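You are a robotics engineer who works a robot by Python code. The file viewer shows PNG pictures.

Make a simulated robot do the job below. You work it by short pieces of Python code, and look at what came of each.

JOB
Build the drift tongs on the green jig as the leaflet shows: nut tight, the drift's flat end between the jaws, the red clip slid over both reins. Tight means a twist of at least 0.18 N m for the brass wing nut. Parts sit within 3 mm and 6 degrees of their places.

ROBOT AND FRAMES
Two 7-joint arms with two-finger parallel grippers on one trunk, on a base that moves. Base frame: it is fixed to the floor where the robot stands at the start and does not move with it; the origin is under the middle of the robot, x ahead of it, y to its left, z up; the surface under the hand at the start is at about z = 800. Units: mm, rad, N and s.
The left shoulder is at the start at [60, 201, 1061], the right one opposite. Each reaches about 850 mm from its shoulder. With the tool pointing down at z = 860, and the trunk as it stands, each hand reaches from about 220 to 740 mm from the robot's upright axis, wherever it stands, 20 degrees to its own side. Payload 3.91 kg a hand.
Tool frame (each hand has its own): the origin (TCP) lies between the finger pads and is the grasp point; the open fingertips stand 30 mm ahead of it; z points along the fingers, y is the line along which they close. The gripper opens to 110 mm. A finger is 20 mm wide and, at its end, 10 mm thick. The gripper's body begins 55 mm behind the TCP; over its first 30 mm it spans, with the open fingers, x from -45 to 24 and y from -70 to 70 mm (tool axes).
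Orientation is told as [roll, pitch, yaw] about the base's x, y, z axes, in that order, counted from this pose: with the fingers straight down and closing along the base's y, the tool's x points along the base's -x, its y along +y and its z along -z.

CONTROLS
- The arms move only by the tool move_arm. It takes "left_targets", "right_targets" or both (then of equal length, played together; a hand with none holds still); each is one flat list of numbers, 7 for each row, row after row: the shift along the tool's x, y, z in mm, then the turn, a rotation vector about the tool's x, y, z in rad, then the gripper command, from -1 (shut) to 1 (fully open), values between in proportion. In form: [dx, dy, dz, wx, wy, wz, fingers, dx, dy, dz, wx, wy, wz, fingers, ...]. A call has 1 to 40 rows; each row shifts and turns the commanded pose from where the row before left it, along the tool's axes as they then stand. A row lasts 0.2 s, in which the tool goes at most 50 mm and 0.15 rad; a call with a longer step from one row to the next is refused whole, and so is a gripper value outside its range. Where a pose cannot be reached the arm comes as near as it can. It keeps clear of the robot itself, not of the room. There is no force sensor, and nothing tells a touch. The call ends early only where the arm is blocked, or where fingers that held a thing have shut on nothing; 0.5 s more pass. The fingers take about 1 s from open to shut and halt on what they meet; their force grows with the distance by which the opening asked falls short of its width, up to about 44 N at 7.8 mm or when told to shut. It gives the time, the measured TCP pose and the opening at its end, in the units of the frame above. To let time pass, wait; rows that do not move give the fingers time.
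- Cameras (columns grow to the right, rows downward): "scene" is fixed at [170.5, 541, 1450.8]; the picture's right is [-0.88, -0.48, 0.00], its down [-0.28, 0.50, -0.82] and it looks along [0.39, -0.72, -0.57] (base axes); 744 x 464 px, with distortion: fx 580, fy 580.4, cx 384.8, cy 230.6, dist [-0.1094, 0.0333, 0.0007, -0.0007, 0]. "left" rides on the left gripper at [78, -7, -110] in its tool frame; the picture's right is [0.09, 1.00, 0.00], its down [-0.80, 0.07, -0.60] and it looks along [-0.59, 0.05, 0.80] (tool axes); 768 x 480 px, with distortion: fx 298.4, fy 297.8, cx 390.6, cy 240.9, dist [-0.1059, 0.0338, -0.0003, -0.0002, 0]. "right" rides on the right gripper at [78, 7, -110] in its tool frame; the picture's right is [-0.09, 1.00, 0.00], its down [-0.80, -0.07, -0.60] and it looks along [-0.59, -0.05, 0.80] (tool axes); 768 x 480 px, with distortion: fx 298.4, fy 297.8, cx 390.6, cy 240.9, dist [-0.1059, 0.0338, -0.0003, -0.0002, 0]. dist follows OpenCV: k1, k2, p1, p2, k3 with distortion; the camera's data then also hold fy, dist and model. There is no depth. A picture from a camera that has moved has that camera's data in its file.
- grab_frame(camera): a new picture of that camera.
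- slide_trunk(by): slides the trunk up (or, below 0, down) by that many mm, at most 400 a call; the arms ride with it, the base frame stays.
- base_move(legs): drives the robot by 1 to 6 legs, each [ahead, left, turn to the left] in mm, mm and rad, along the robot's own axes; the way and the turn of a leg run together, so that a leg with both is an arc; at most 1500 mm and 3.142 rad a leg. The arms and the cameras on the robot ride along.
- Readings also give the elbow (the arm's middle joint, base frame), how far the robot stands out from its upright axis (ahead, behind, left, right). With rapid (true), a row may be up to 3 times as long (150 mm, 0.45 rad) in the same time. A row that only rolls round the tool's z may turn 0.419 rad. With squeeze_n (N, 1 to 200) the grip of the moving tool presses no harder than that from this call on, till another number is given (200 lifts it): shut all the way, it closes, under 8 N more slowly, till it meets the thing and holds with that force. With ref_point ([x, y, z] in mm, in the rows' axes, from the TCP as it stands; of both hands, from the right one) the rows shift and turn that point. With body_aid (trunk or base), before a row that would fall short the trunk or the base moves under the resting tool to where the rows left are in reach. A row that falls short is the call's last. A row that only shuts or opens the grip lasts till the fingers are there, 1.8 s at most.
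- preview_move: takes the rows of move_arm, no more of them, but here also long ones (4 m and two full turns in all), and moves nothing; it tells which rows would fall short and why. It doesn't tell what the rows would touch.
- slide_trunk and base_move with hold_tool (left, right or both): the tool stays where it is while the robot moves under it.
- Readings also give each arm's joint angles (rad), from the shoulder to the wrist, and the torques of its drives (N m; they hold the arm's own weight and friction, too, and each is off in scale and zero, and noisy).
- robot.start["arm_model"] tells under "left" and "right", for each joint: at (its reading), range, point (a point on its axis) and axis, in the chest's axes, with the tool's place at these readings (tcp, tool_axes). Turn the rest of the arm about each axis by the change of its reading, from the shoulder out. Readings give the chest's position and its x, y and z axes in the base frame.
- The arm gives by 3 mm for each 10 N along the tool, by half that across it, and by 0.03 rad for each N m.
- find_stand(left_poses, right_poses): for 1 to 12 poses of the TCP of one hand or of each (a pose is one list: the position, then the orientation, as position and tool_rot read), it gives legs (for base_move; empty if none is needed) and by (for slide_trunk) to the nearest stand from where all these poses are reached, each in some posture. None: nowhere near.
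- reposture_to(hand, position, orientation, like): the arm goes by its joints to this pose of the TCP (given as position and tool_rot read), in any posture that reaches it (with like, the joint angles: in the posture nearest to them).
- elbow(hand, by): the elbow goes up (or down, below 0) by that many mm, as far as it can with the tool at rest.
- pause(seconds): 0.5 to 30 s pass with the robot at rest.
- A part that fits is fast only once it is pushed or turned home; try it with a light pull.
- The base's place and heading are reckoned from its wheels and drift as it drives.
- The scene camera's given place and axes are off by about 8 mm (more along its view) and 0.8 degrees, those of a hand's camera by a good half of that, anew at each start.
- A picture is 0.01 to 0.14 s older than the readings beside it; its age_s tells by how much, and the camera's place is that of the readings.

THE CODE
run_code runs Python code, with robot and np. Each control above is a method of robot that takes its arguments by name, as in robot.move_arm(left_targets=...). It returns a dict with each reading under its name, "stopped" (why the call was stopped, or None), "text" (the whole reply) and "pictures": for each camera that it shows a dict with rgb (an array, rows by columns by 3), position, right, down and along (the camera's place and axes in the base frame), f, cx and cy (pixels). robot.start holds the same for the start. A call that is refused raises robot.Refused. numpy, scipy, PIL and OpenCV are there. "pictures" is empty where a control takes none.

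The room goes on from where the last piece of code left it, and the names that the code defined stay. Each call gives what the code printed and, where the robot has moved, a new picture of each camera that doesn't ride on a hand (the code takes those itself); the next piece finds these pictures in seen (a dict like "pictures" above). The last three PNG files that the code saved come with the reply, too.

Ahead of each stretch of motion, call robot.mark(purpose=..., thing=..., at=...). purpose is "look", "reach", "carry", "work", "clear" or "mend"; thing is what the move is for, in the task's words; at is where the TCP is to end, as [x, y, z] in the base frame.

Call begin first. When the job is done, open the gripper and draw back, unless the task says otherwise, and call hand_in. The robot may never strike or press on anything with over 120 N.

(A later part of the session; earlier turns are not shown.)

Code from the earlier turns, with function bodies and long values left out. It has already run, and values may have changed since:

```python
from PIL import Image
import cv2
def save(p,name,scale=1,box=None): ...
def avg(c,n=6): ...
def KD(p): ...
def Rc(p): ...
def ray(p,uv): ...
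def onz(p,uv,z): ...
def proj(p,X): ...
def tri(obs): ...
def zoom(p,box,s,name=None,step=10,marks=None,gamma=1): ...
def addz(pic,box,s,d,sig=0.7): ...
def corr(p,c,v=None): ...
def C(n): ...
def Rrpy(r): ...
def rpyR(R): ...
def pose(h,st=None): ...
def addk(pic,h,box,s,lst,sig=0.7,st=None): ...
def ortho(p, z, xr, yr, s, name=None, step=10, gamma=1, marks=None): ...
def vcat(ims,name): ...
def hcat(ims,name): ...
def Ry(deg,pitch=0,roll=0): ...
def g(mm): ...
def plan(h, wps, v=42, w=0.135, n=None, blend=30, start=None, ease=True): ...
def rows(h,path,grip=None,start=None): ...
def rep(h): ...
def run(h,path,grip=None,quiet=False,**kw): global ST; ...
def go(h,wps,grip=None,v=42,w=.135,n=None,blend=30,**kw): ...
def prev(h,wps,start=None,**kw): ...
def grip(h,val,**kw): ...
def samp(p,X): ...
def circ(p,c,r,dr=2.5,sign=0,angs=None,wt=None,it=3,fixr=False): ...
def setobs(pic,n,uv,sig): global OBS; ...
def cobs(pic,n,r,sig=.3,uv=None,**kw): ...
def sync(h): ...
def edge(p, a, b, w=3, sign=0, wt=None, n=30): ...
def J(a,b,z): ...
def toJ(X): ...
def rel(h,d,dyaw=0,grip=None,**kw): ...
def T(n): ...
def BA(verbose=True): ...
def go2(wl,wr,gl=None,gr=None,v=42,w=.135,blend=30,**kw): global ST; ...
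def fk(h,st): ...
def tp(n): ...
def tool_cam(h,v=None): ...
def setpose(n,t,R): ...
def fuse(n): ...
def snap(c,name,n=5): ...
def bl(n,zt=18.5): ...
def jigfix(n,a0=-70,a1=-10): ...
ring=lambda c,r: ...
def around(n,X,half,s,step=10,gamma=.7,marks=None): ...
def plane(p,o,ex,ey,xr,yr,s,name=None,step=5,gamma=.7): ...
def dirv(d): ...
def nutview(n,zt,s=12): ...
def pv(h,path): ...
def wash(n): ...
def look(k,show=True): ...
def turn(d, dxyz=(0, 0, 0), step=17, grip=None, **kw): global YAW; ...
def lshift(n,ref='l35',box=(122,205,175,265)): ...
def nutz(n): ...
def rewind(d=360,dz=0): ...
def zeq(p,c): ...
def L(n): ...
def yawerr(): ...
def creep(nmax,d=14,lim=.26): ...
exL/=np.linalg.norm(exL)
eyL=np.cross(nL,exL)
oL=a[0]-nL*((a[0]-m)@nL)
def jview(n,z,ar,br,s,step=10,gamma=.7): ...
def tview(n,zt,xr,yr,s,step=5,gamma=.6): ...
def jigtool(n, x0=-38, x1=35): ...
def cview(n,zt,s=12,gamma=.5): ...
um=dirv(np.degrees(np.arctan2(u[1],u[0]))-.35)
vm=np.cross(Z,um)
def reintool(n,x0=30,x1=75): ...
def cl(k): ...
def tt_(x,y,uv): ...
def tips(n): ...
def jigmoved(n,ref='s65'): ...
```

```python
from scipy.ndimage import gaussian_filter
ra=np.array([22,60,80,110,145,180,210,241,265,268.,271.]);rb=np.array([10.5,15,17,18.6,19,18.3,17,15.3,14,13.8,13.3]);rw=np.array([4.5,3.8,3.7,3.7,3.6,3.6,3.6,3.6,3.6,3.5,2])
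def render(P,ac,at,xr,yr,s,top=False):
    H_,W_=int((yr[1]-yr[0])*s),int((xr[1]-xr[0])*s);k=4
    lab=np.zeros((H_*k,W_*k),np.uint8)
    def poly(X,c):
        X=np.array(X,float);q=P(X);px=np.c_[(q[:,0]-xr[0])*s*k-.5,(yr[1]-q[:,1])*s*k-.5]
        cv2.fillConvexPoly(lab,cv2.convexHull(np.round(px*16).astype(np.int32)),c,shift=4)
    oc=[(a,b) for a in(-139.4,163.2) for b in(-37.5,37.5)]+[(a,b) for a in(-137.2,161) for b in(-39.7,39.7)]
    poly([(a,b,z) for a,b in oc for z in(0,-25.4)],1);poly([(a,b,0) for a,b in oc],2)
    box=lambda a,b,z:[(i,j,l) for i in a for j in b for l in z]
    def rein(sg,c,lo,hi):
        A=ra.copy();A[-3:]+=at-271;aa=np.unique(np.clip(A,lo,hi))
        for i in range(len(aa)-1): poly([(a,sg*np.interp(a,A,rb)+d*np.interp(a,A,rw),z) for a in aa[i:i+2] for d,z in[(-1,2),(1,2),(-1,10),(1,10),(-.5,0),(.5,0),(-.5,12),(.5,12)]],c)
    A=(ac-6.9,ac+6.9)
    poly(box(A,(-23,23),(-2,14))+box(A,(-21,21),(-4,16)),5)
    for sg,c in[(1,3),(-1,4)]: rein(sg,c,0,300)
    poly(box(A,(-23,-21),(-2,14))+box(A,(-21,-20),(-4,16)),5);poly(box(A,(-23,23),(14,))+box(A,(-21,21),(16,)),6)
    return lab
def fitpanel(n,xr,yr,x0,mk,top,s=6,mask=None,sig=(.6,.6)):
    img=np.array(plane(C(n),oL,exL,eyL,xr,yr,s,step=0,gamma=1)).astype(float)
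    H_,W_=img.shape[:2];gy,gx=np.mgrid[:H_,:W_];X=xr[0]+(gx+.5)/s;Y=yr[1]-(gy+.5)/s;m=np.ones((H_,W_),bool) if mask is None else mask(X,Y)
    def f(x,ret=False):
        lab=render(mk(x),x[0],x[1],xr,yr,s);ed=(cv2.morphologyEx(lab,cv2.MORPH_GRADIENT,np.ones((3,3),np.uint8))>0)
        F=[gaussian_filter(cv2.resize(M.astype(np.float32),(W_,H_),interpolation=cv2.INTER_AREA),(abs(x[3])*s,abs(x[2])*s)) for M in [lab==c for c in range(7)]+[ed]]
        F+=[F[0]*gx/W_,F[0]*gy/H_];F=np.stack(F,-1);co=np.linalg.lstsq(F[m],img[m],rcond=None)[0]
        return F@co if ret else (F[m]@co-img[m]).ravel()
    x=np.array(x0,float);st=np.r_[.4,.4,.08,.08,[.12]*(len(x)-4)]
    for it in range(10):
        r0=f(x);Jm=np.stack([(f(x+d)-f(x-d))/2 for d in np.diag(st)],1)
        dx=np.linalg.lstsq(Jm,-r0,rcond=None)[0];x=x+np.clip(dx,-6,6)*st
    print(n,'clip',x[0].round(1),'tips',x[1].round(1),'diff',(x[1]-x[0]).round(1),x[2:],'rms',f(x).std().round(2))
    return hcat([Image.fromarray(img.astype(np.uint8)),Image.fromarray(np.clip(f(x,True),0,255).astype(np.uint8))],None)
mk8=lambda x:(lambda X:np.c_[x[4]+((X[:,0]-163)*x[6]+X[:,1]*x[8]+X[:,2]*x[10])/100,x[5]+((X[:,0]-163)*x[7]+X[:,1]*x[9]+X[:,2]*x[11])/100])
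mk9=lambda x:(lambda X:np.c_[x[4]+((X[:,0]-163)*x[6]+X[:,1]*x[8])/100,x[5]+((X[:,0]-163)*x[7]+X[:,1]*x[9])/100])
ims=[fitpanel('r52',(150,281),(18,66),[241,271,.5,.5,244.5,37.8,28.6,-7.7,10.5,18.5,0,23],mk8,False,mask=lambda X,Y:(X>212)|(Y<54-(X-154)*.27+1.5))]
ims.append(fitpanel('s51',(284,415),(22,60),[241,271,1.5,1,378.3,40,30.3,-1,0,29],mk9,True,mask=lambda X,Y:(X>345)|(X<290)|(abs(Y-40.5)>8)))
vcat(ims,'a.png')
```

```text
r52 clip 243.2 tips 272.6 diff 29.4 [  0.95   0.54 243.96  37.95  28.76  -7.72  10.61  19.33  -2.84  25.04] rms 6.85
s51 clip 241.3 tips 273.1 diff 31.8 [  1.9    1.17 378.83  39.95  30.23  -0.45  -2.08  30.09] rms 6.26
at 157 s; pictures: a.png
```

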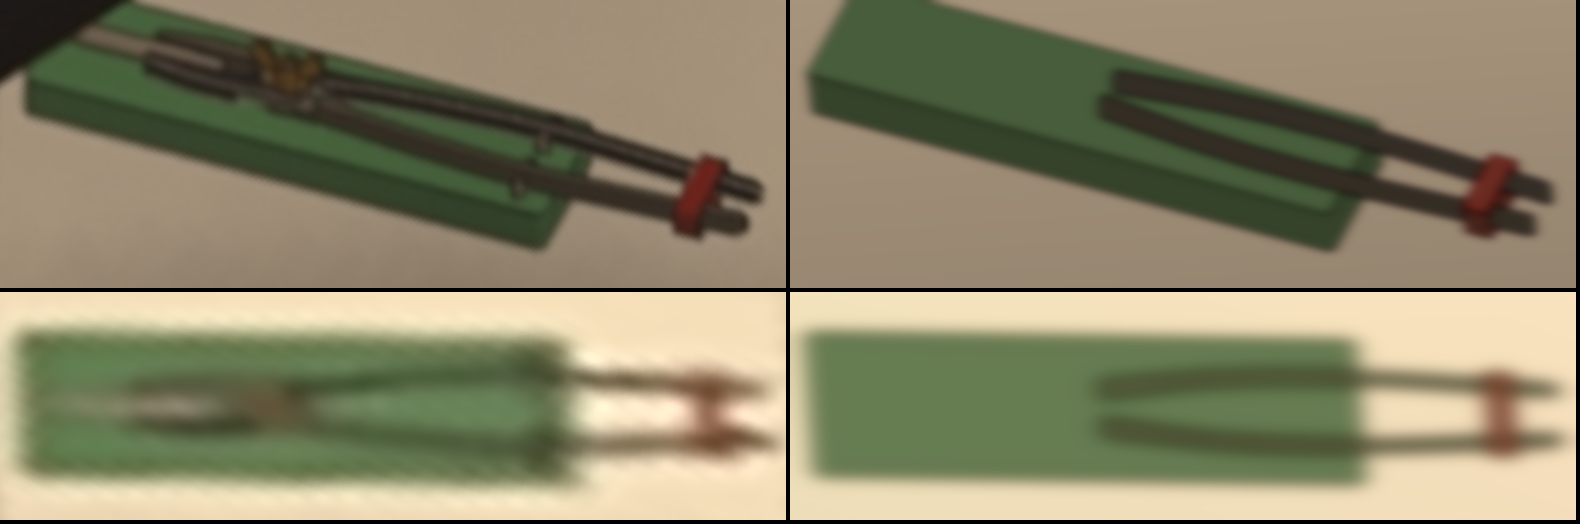

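```python
rel('right',um*2.5,n=3)
cl(70);tips('r70');jigmoved('s70')
```

```text
right t 157.7 pos [ 411.6 -275.2  868.7] rpy° [  0.    -0.11 -87.15] err [-1.12  1.59 -0.3 ] [-0.11 -0.01  0.1 ] open 46.1 stopped None
   q [0.679, 0.22, -0.248, 2.218, -0.368, 0.456, 1.412] tau [-1.31, -10.68, 0.31, -1.95, -0.13, 0.11, 0.08]
r70 tcpJ [239.91  -1.44 867.86] mid [-0.05  0.12] outer [42.26 47.42] centres [34.44 39.1 ] [0.05 0.08 0.4  0.65]
r70 tips at tool x [-32.26 -31.77]
jig end [-0.08 -0.04] nut [-0.16 -0.29]
at 158 s; pictures: scene, a.png
```

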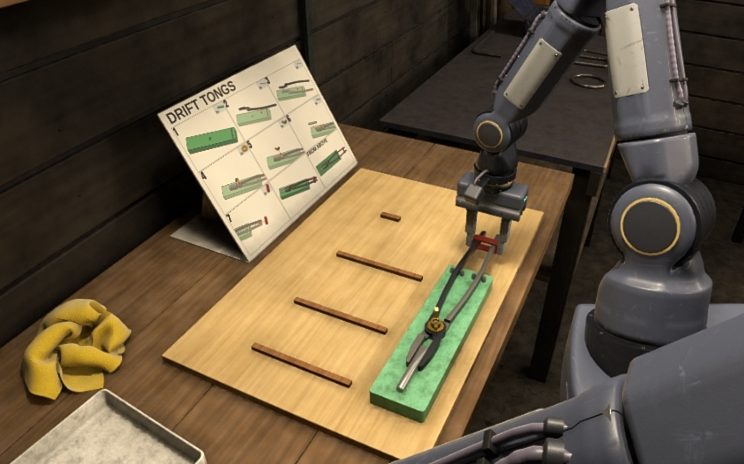

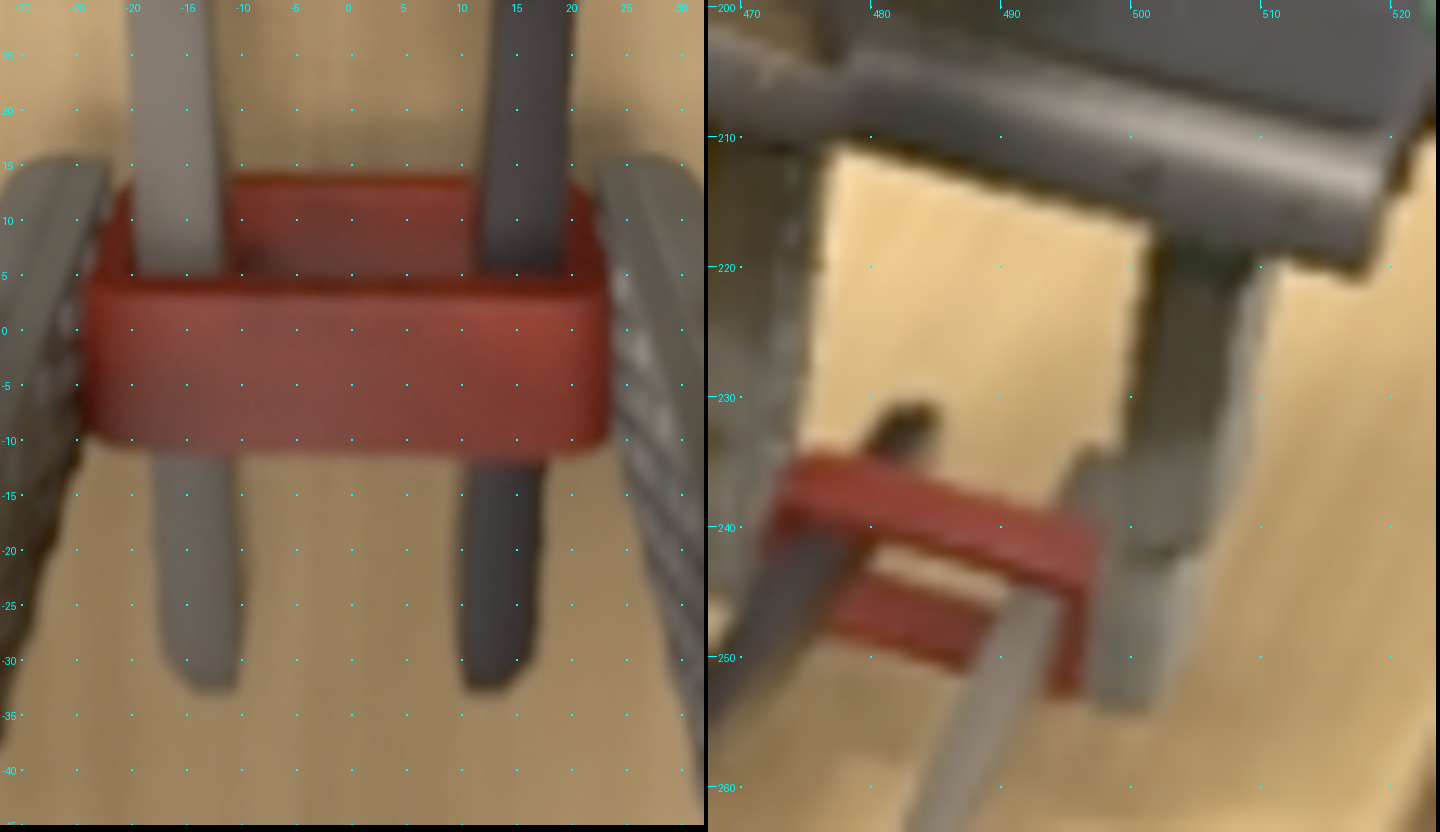

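```python
def jend(n):
    t,R=tp(n);p=C(n);e=edge(p,J(164,-8,840),J(164,8,840),5,-1,[-1,1,0],n=12)
    e=edge(p,J(164,-8,840),J(164,8,840),5,0,None,n=12)
    ae=(toJ(e[0])[0]+toJ(e[1])[0])/2;cc=toJ(t+R@[.2,0,22.1])[0]
    print(n,'jig end',round(ae,2),e[2],'clip centre from jig end',round(cc-ae,2));return ae
for n in ['r67','r68','r69','r70']: jend(n)
jview('r70',840,(140,300),(-45,45),9,step=5).save('a.png')
ims=[fitpanel('left0',(334,416),(24,60),[241,271,1.7,1.2,378.8,42,30.25,-.5,-3,29],lambda x:mk9(np.r_[x[:6],30.25,x[7:]]),True,mask=lambda X,Y:(X>345))]
mk8b=lambda x:mk8(np.r_[x[:10],0.3,x[11]])
ims.append(fitpanel('r52',(150,281),(18,66),[241,271,.7,.5,244.5,37.8,28.7,-7.7,10.5,19.3,0,25],mk8b,False,mask=lambda X,Y:(X>212)|((Y<54-(X-154)*.27+1.5)&(Y<53+(X-154)*.6-1))))
vcat(ims,'b.png')
```

```text
r67 jig end 166.01 0.04 clip centre from jig end 77.78
r68 jig end 165.42 0.02 clip centre from jig end 74.48
r69 jig end 165.11 0.03 clip centre from jig end 72.49
r70 jig end 165.8 0.03 clip centre from jig end 73.94
left0 clip 240.2 tips 270.5 diff 30.3 [  1.86   1.64 379.08  42.08  30.25  -0.31  -1.36  30.36] rms 3.02
r52 clip 240.5 tips 270.2 diff 29.8 [  0.69   0.59 244.66  37.76  28.62  -7.64  10.45  19.35   0.    23.91] rms 4.5
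at 158 s; pictures: a.png, b.png
```

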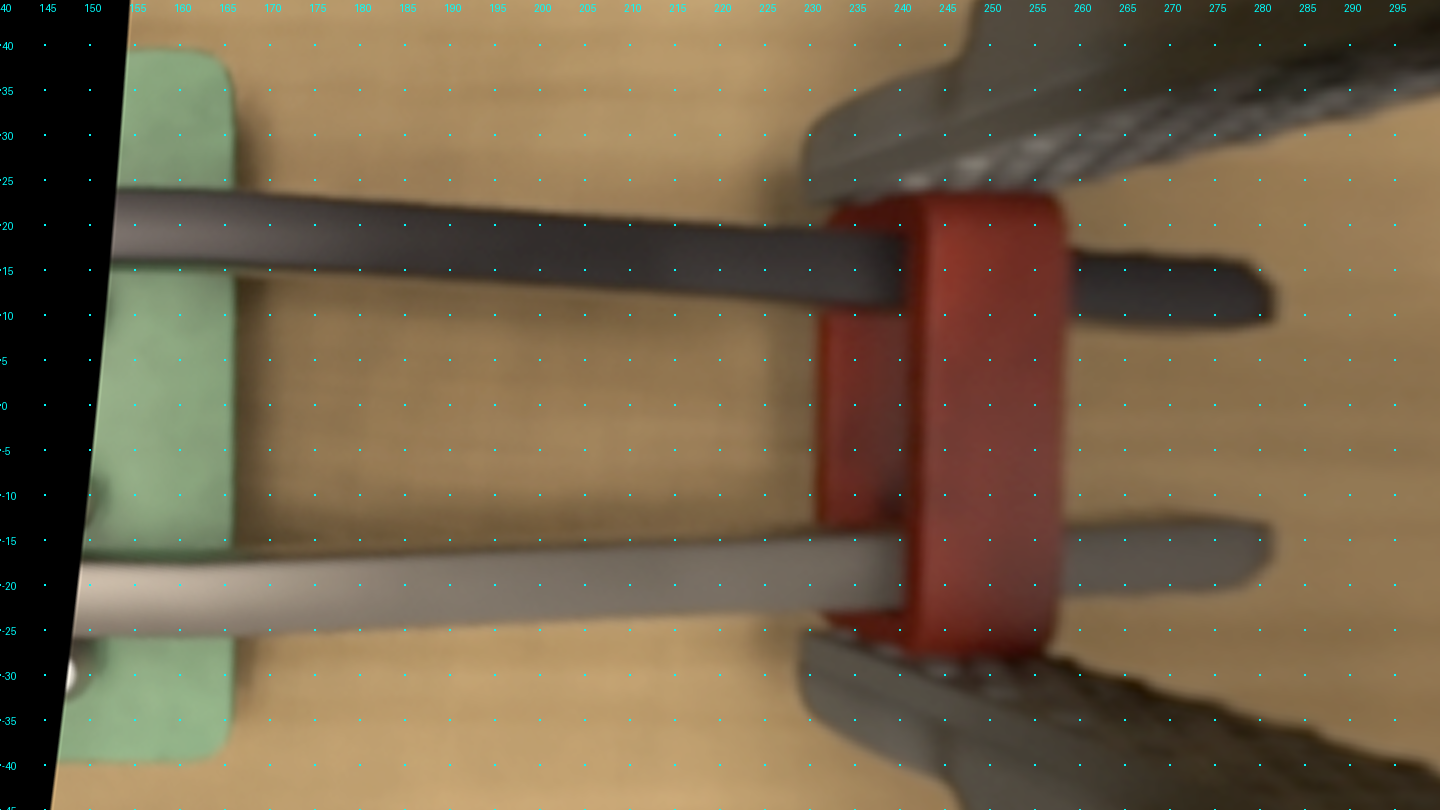

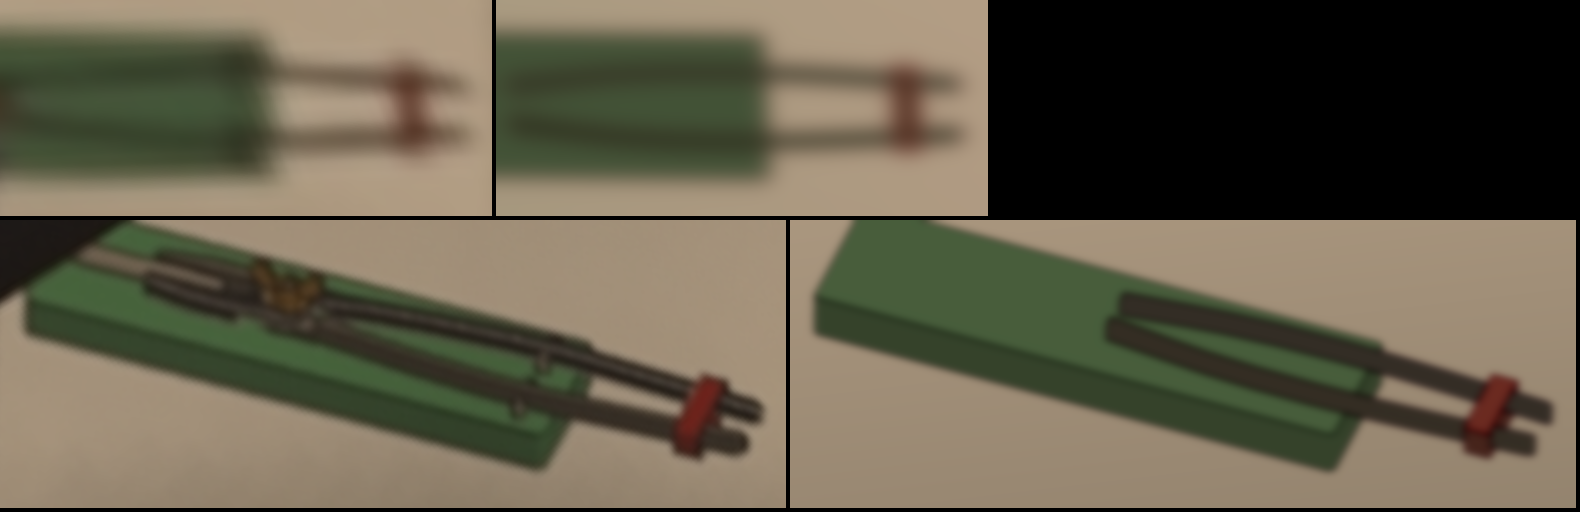

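```python
rel('right',um*2.7+[0,0,.2],n=3)
cl(71);tips('r71');jigmoved('s71');jend('r71')
```

```text
right t 158.4 pos [ 412.1 -278.4  869.5] rpy° [ -0.06  -0.11 -87.15] err [-0.76  1.08  0.3 ] [-0.12  0.05  0.1 ] open 46.1 stopped None
   q [0.689, 0.22, -0.246, 2.213, -0.36, 0.459, 1.396] tau [-1.51, -10.58, 0.35, -3.03, -0.13, 0.01, 0.06]
r71 tcpJ [243.76  -1.62 868.8 ] mid [0.04 0.2 ] outer [42.23 47.35] centres [34.31 39.02] [0.04 0.07 0.06 0.11]
r71 tips at tool x [-29.07 -28.86]
jig end [-0.08 -0.05] nut [-0.13 -0.3 ] 
r71 jig end 166.6 0.04 clip centre from jig end 76.99
at 158 s; pictures: scene, a.png
```

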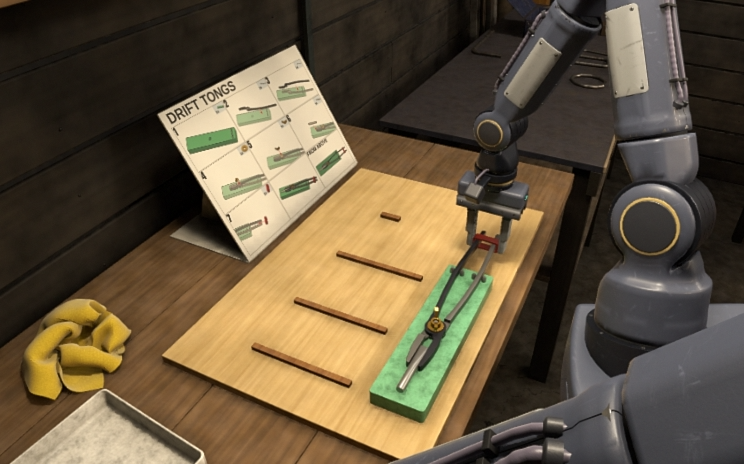

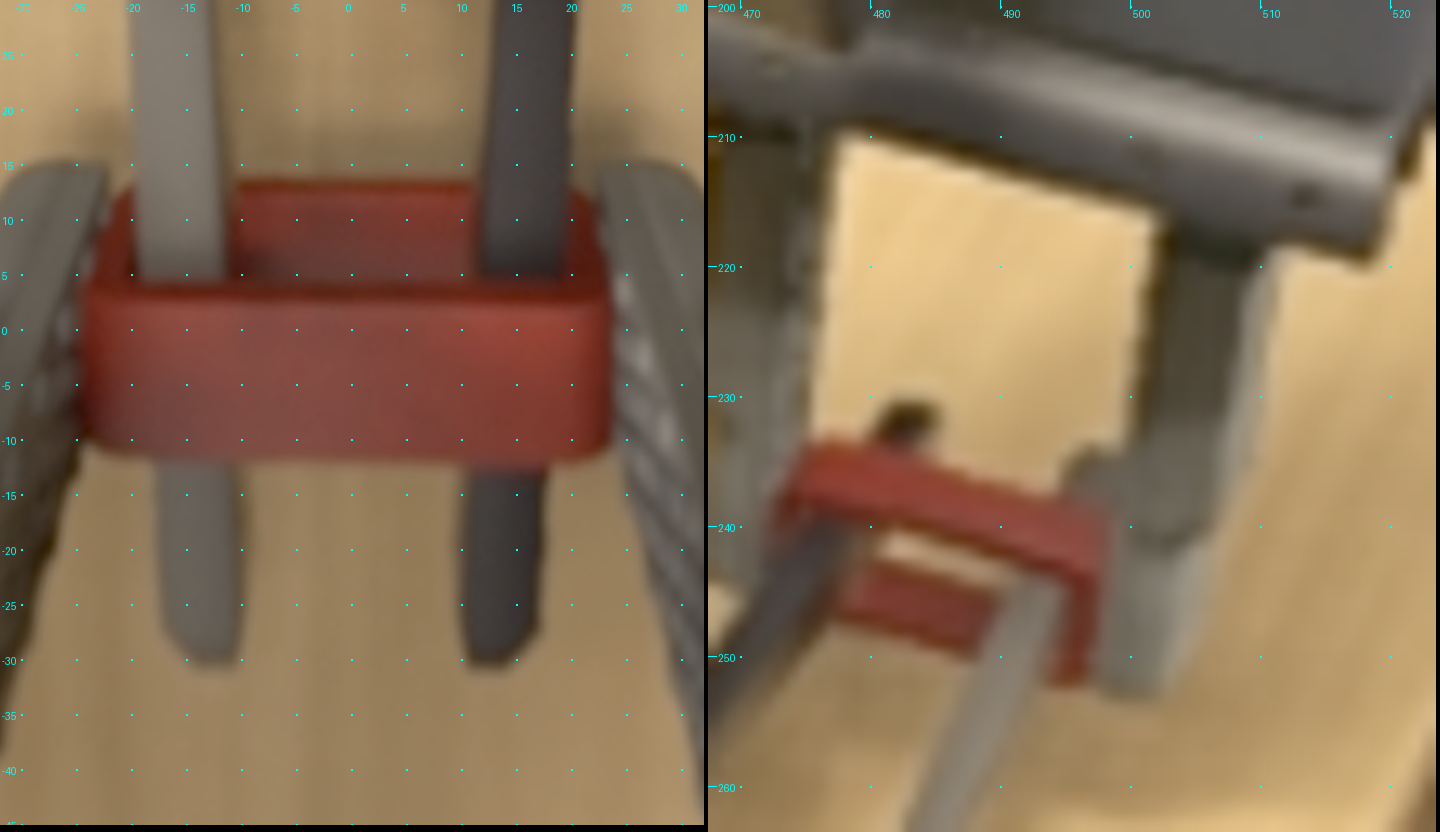

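```python
robot.mark(purpose='clear',thing='red clip',at=[412,-278,990])
grip('right',g(66),quiet=True)
cl(72);tips('r72');jend('r72');Image.open('a.png').save('c.png')
vcat([cview('r71',12.1,10),cview('r72',12.1,10)],'a.png')
```

```text
r72 tcpJ [244.28  -1.56 869.21] mid [-0.06  0.1 ] outer [42.05 47.24] centres [34.17 38.94] [0.05 0.09 0.06 0.13]
r72 tips at tool x [-27.73 -27.54]
r72 jig end 166.59 0.03 clip centre from jig end 77.52
at 159 s; pictures: scene, c.png, a.png
```

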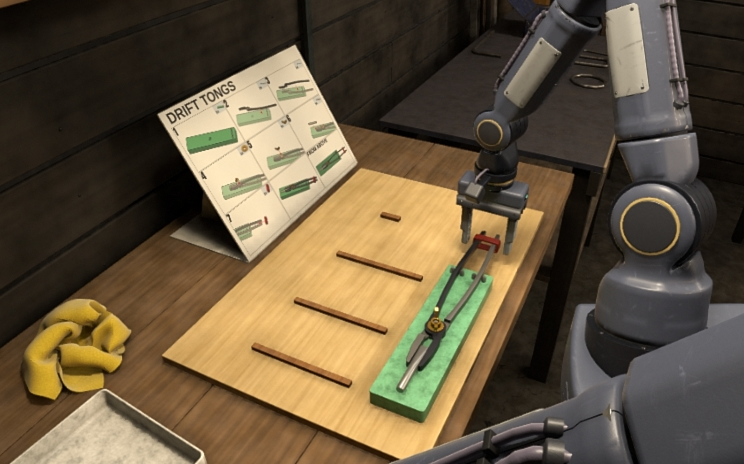

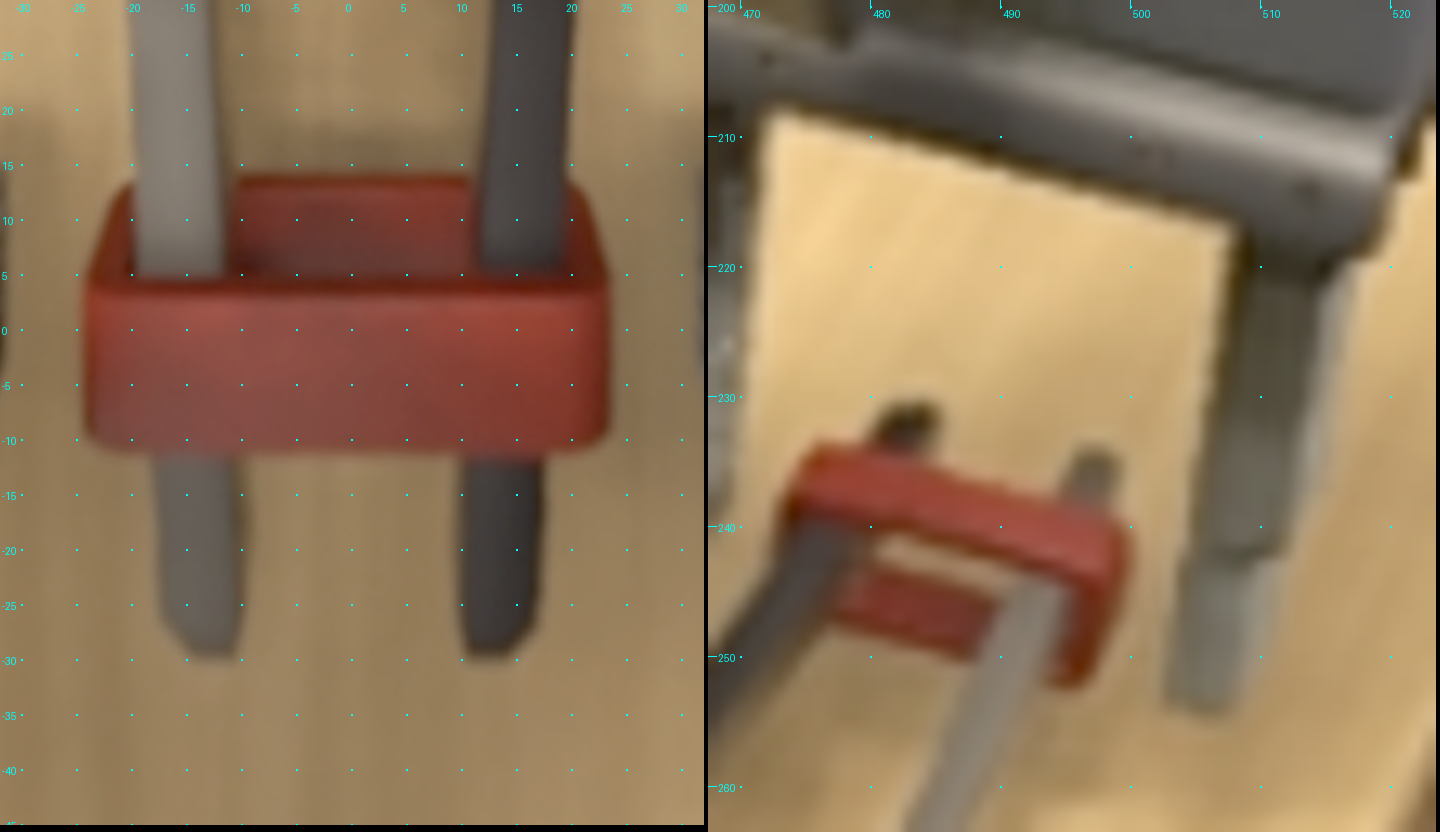

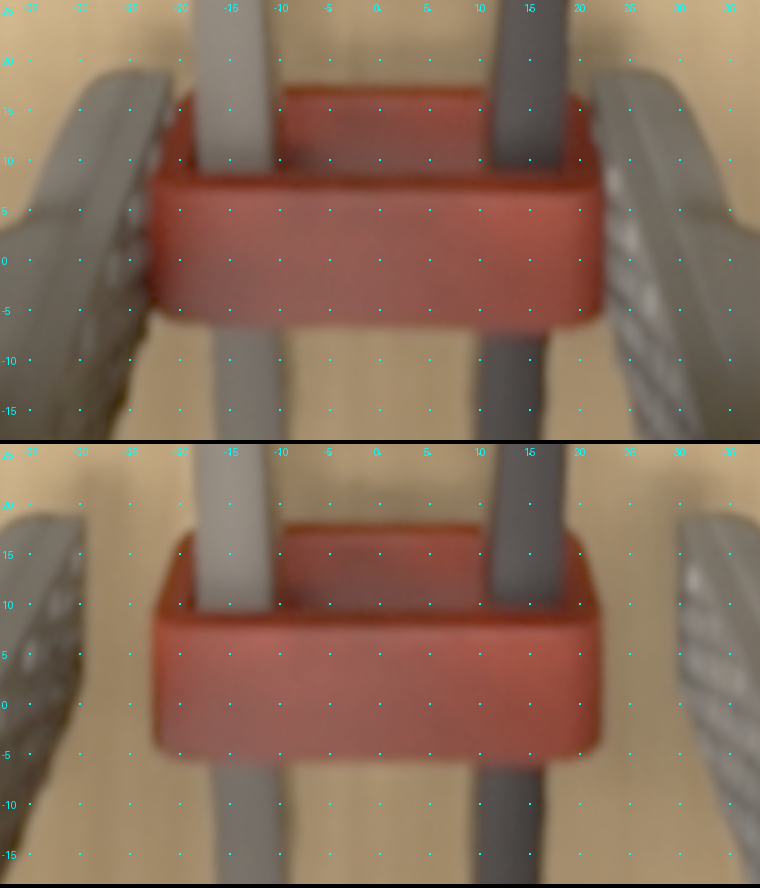

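```python
rel('right',[0,0,130],v=40)
r=snap('right','r73');s=snap('scene','s73',10);p=snap('left','l73')
hcat([zoom(C(n),(365,215,515,425),5,None,20,gamma=.8) for n in ['s61','s73']],'a.png')
vcat([jview(n,848,(-155,290),(-35,35),3.4) for n in ['s61','s73']]+[jview('r73',z,(130,290),(-42,42),5) for z in [840,856]],'b.png')
for nm,box in [('drift end',(394,374,412,394)),('jaws',(402,340,446,370)),('nut',(424,314,448,336)),('jig',(366,392,430,425)),('block',(376,207,404,225)),('slat',(330,246,425,284))]: print(nm,lshift('s73','s61',box),lshift('s73','scene0',box) if nm in('jig','block') else '')
save(r,'c.png',1.5)
```

```text
right t 161.2 pos [ 411.9 -279.7  998.5] rpy° [ -0.11  -0.11 -87.09] err [-0.96 -0.22 -0.7 ] [-0.12  0.11  0.15] open 66.0 stopped None
   q [0.597, -0.136, -0.185, 2.091, -0.335, 0.958, 1.393] tau [-0.68, -6.26, 1.26, -4.3, -0.04, -0.14, 0.06]
drift end [-0.09 -0.08] 
jaws [-0.22 -0.29] 
nut [-0.1  -0.28] 
jig [-0.01 -0.  ] [0.4  0.19]
block [-0.01 -0.02] [-0.06  0.1 ]
slat [-0.69 -0.43]
at 161 s; pictures: scene, a.png, b.png, c.png
```

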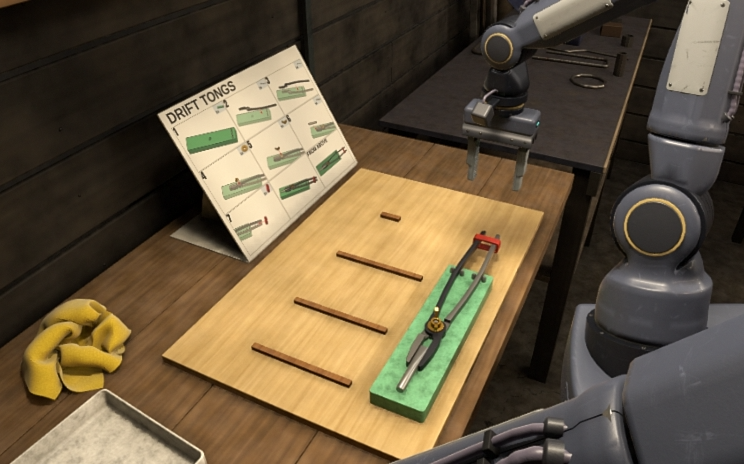

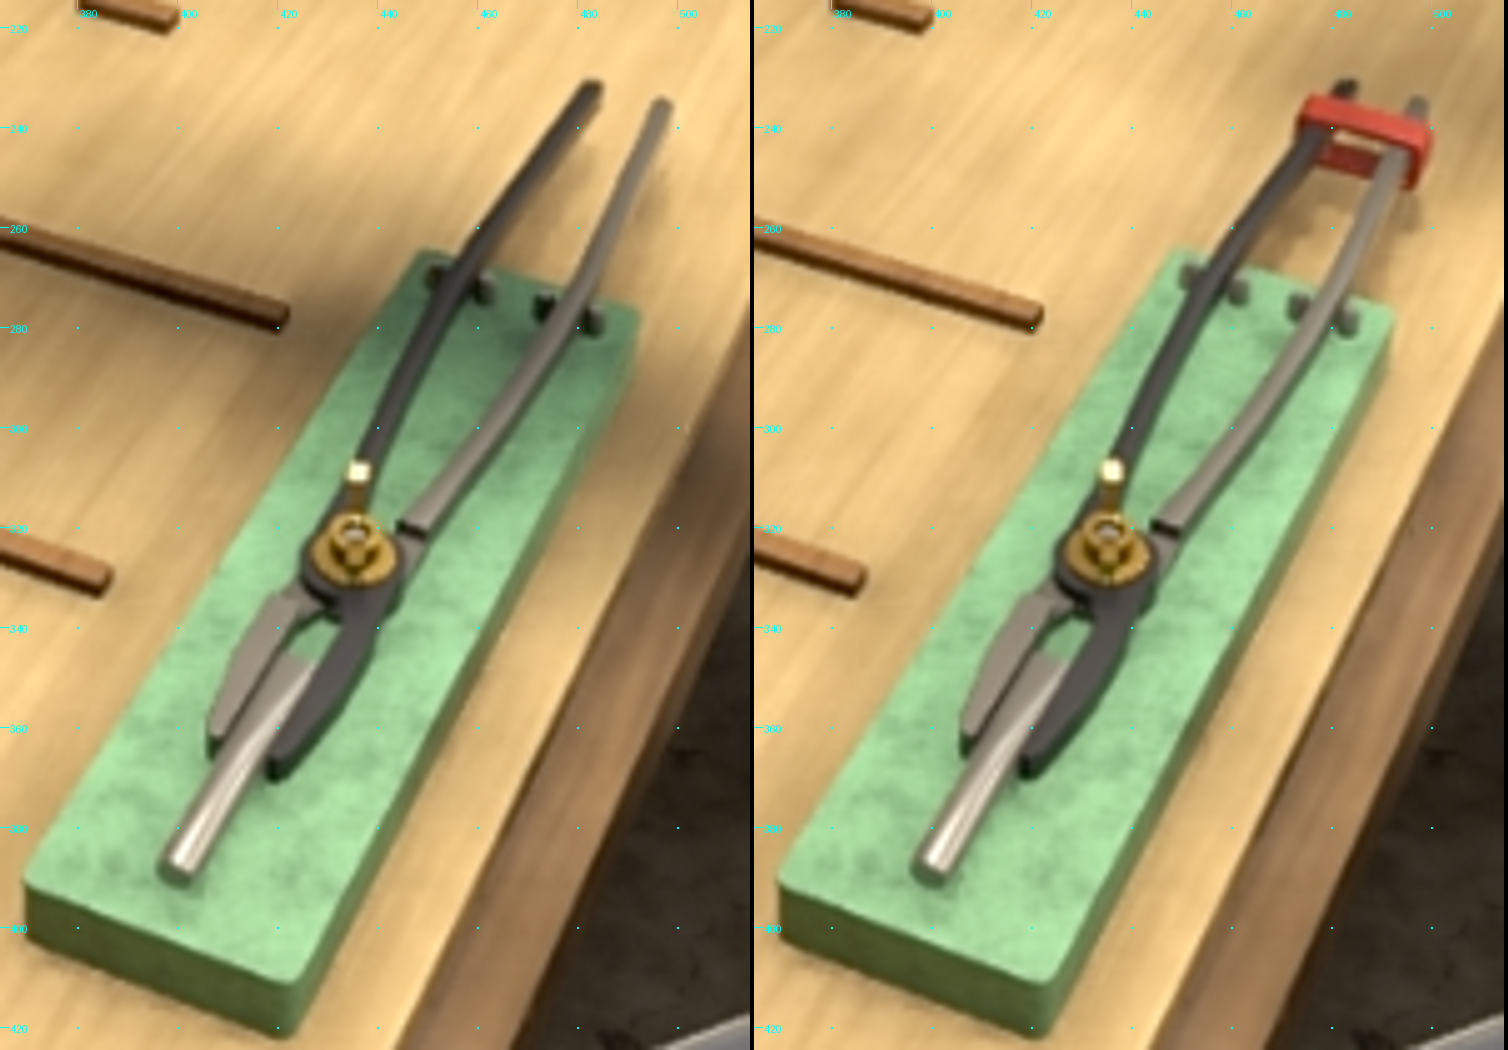

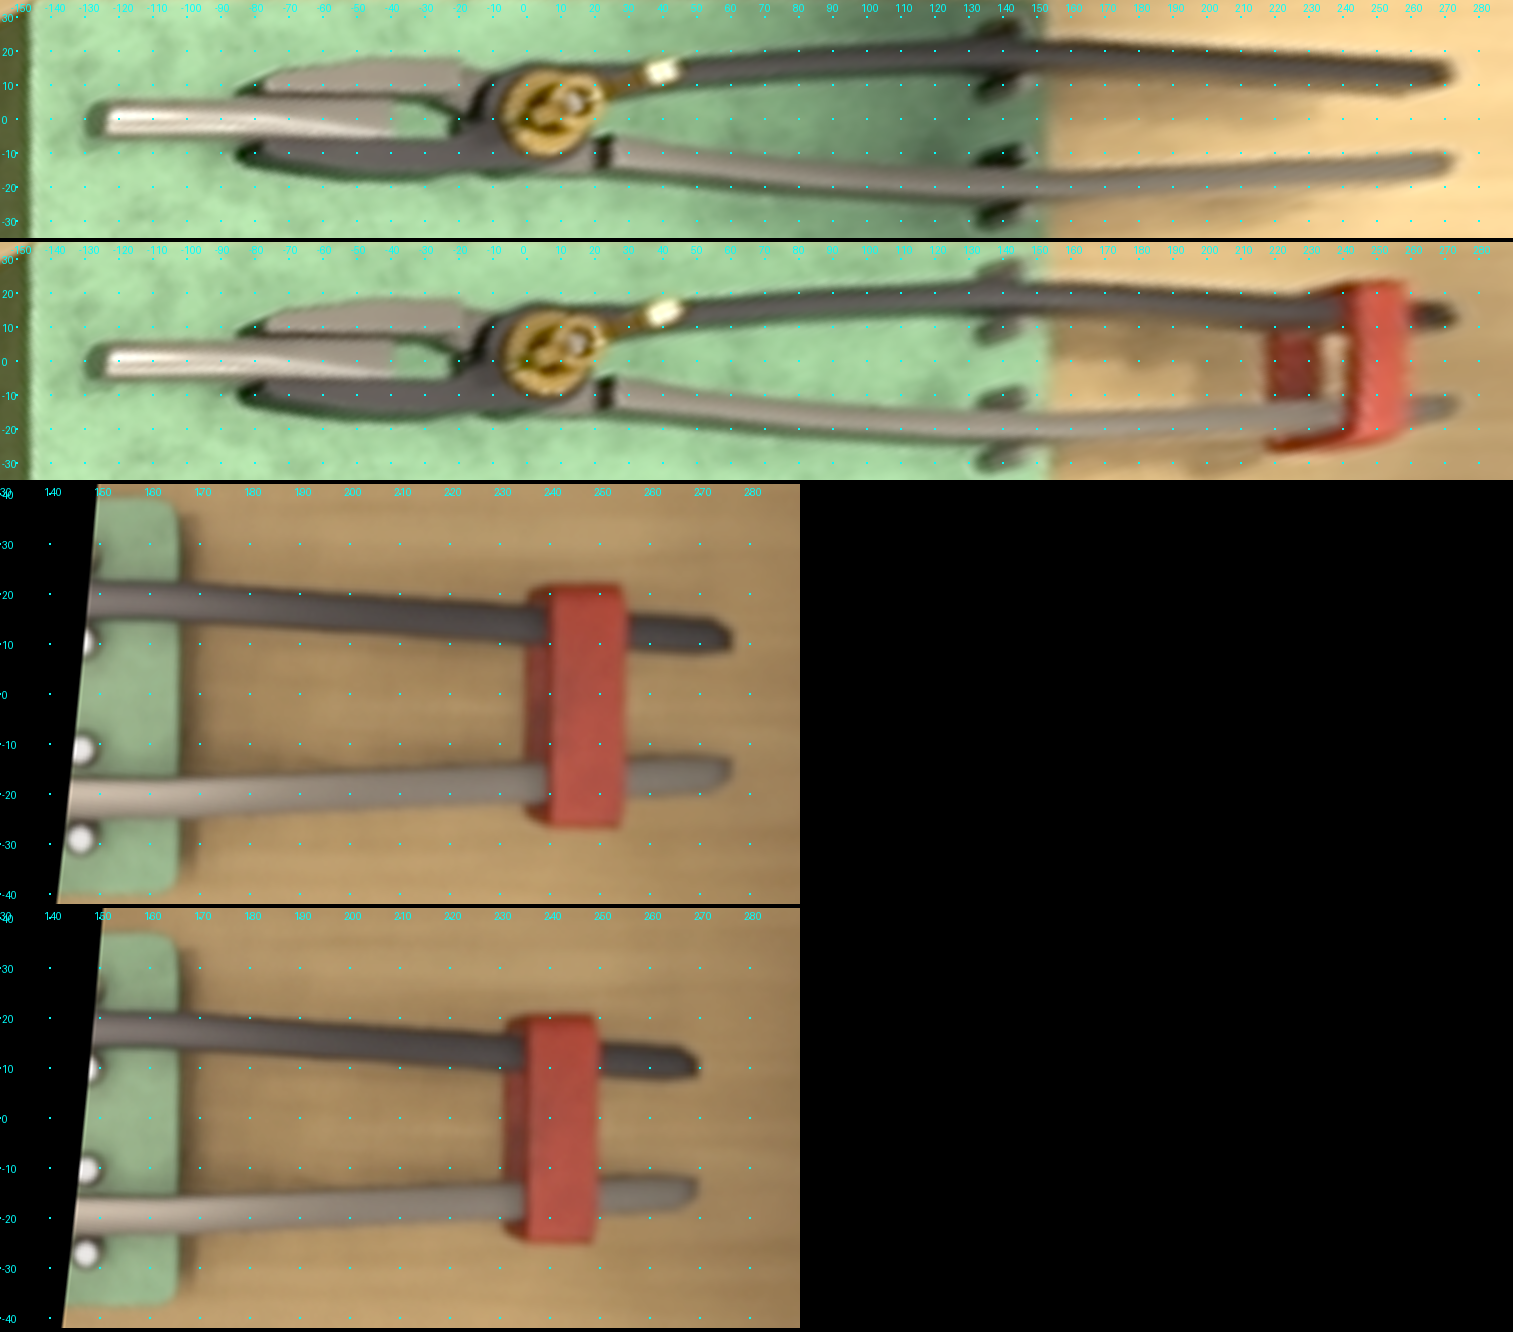

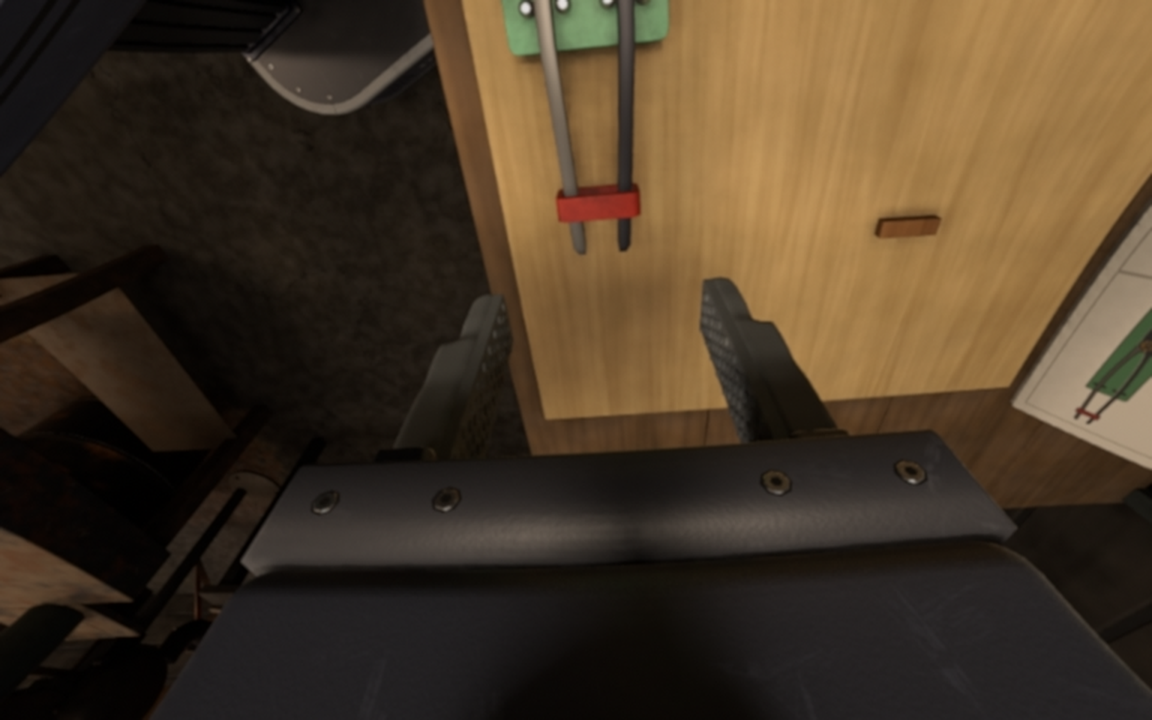

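Request:
hand_in()

```text
Handed in.
```

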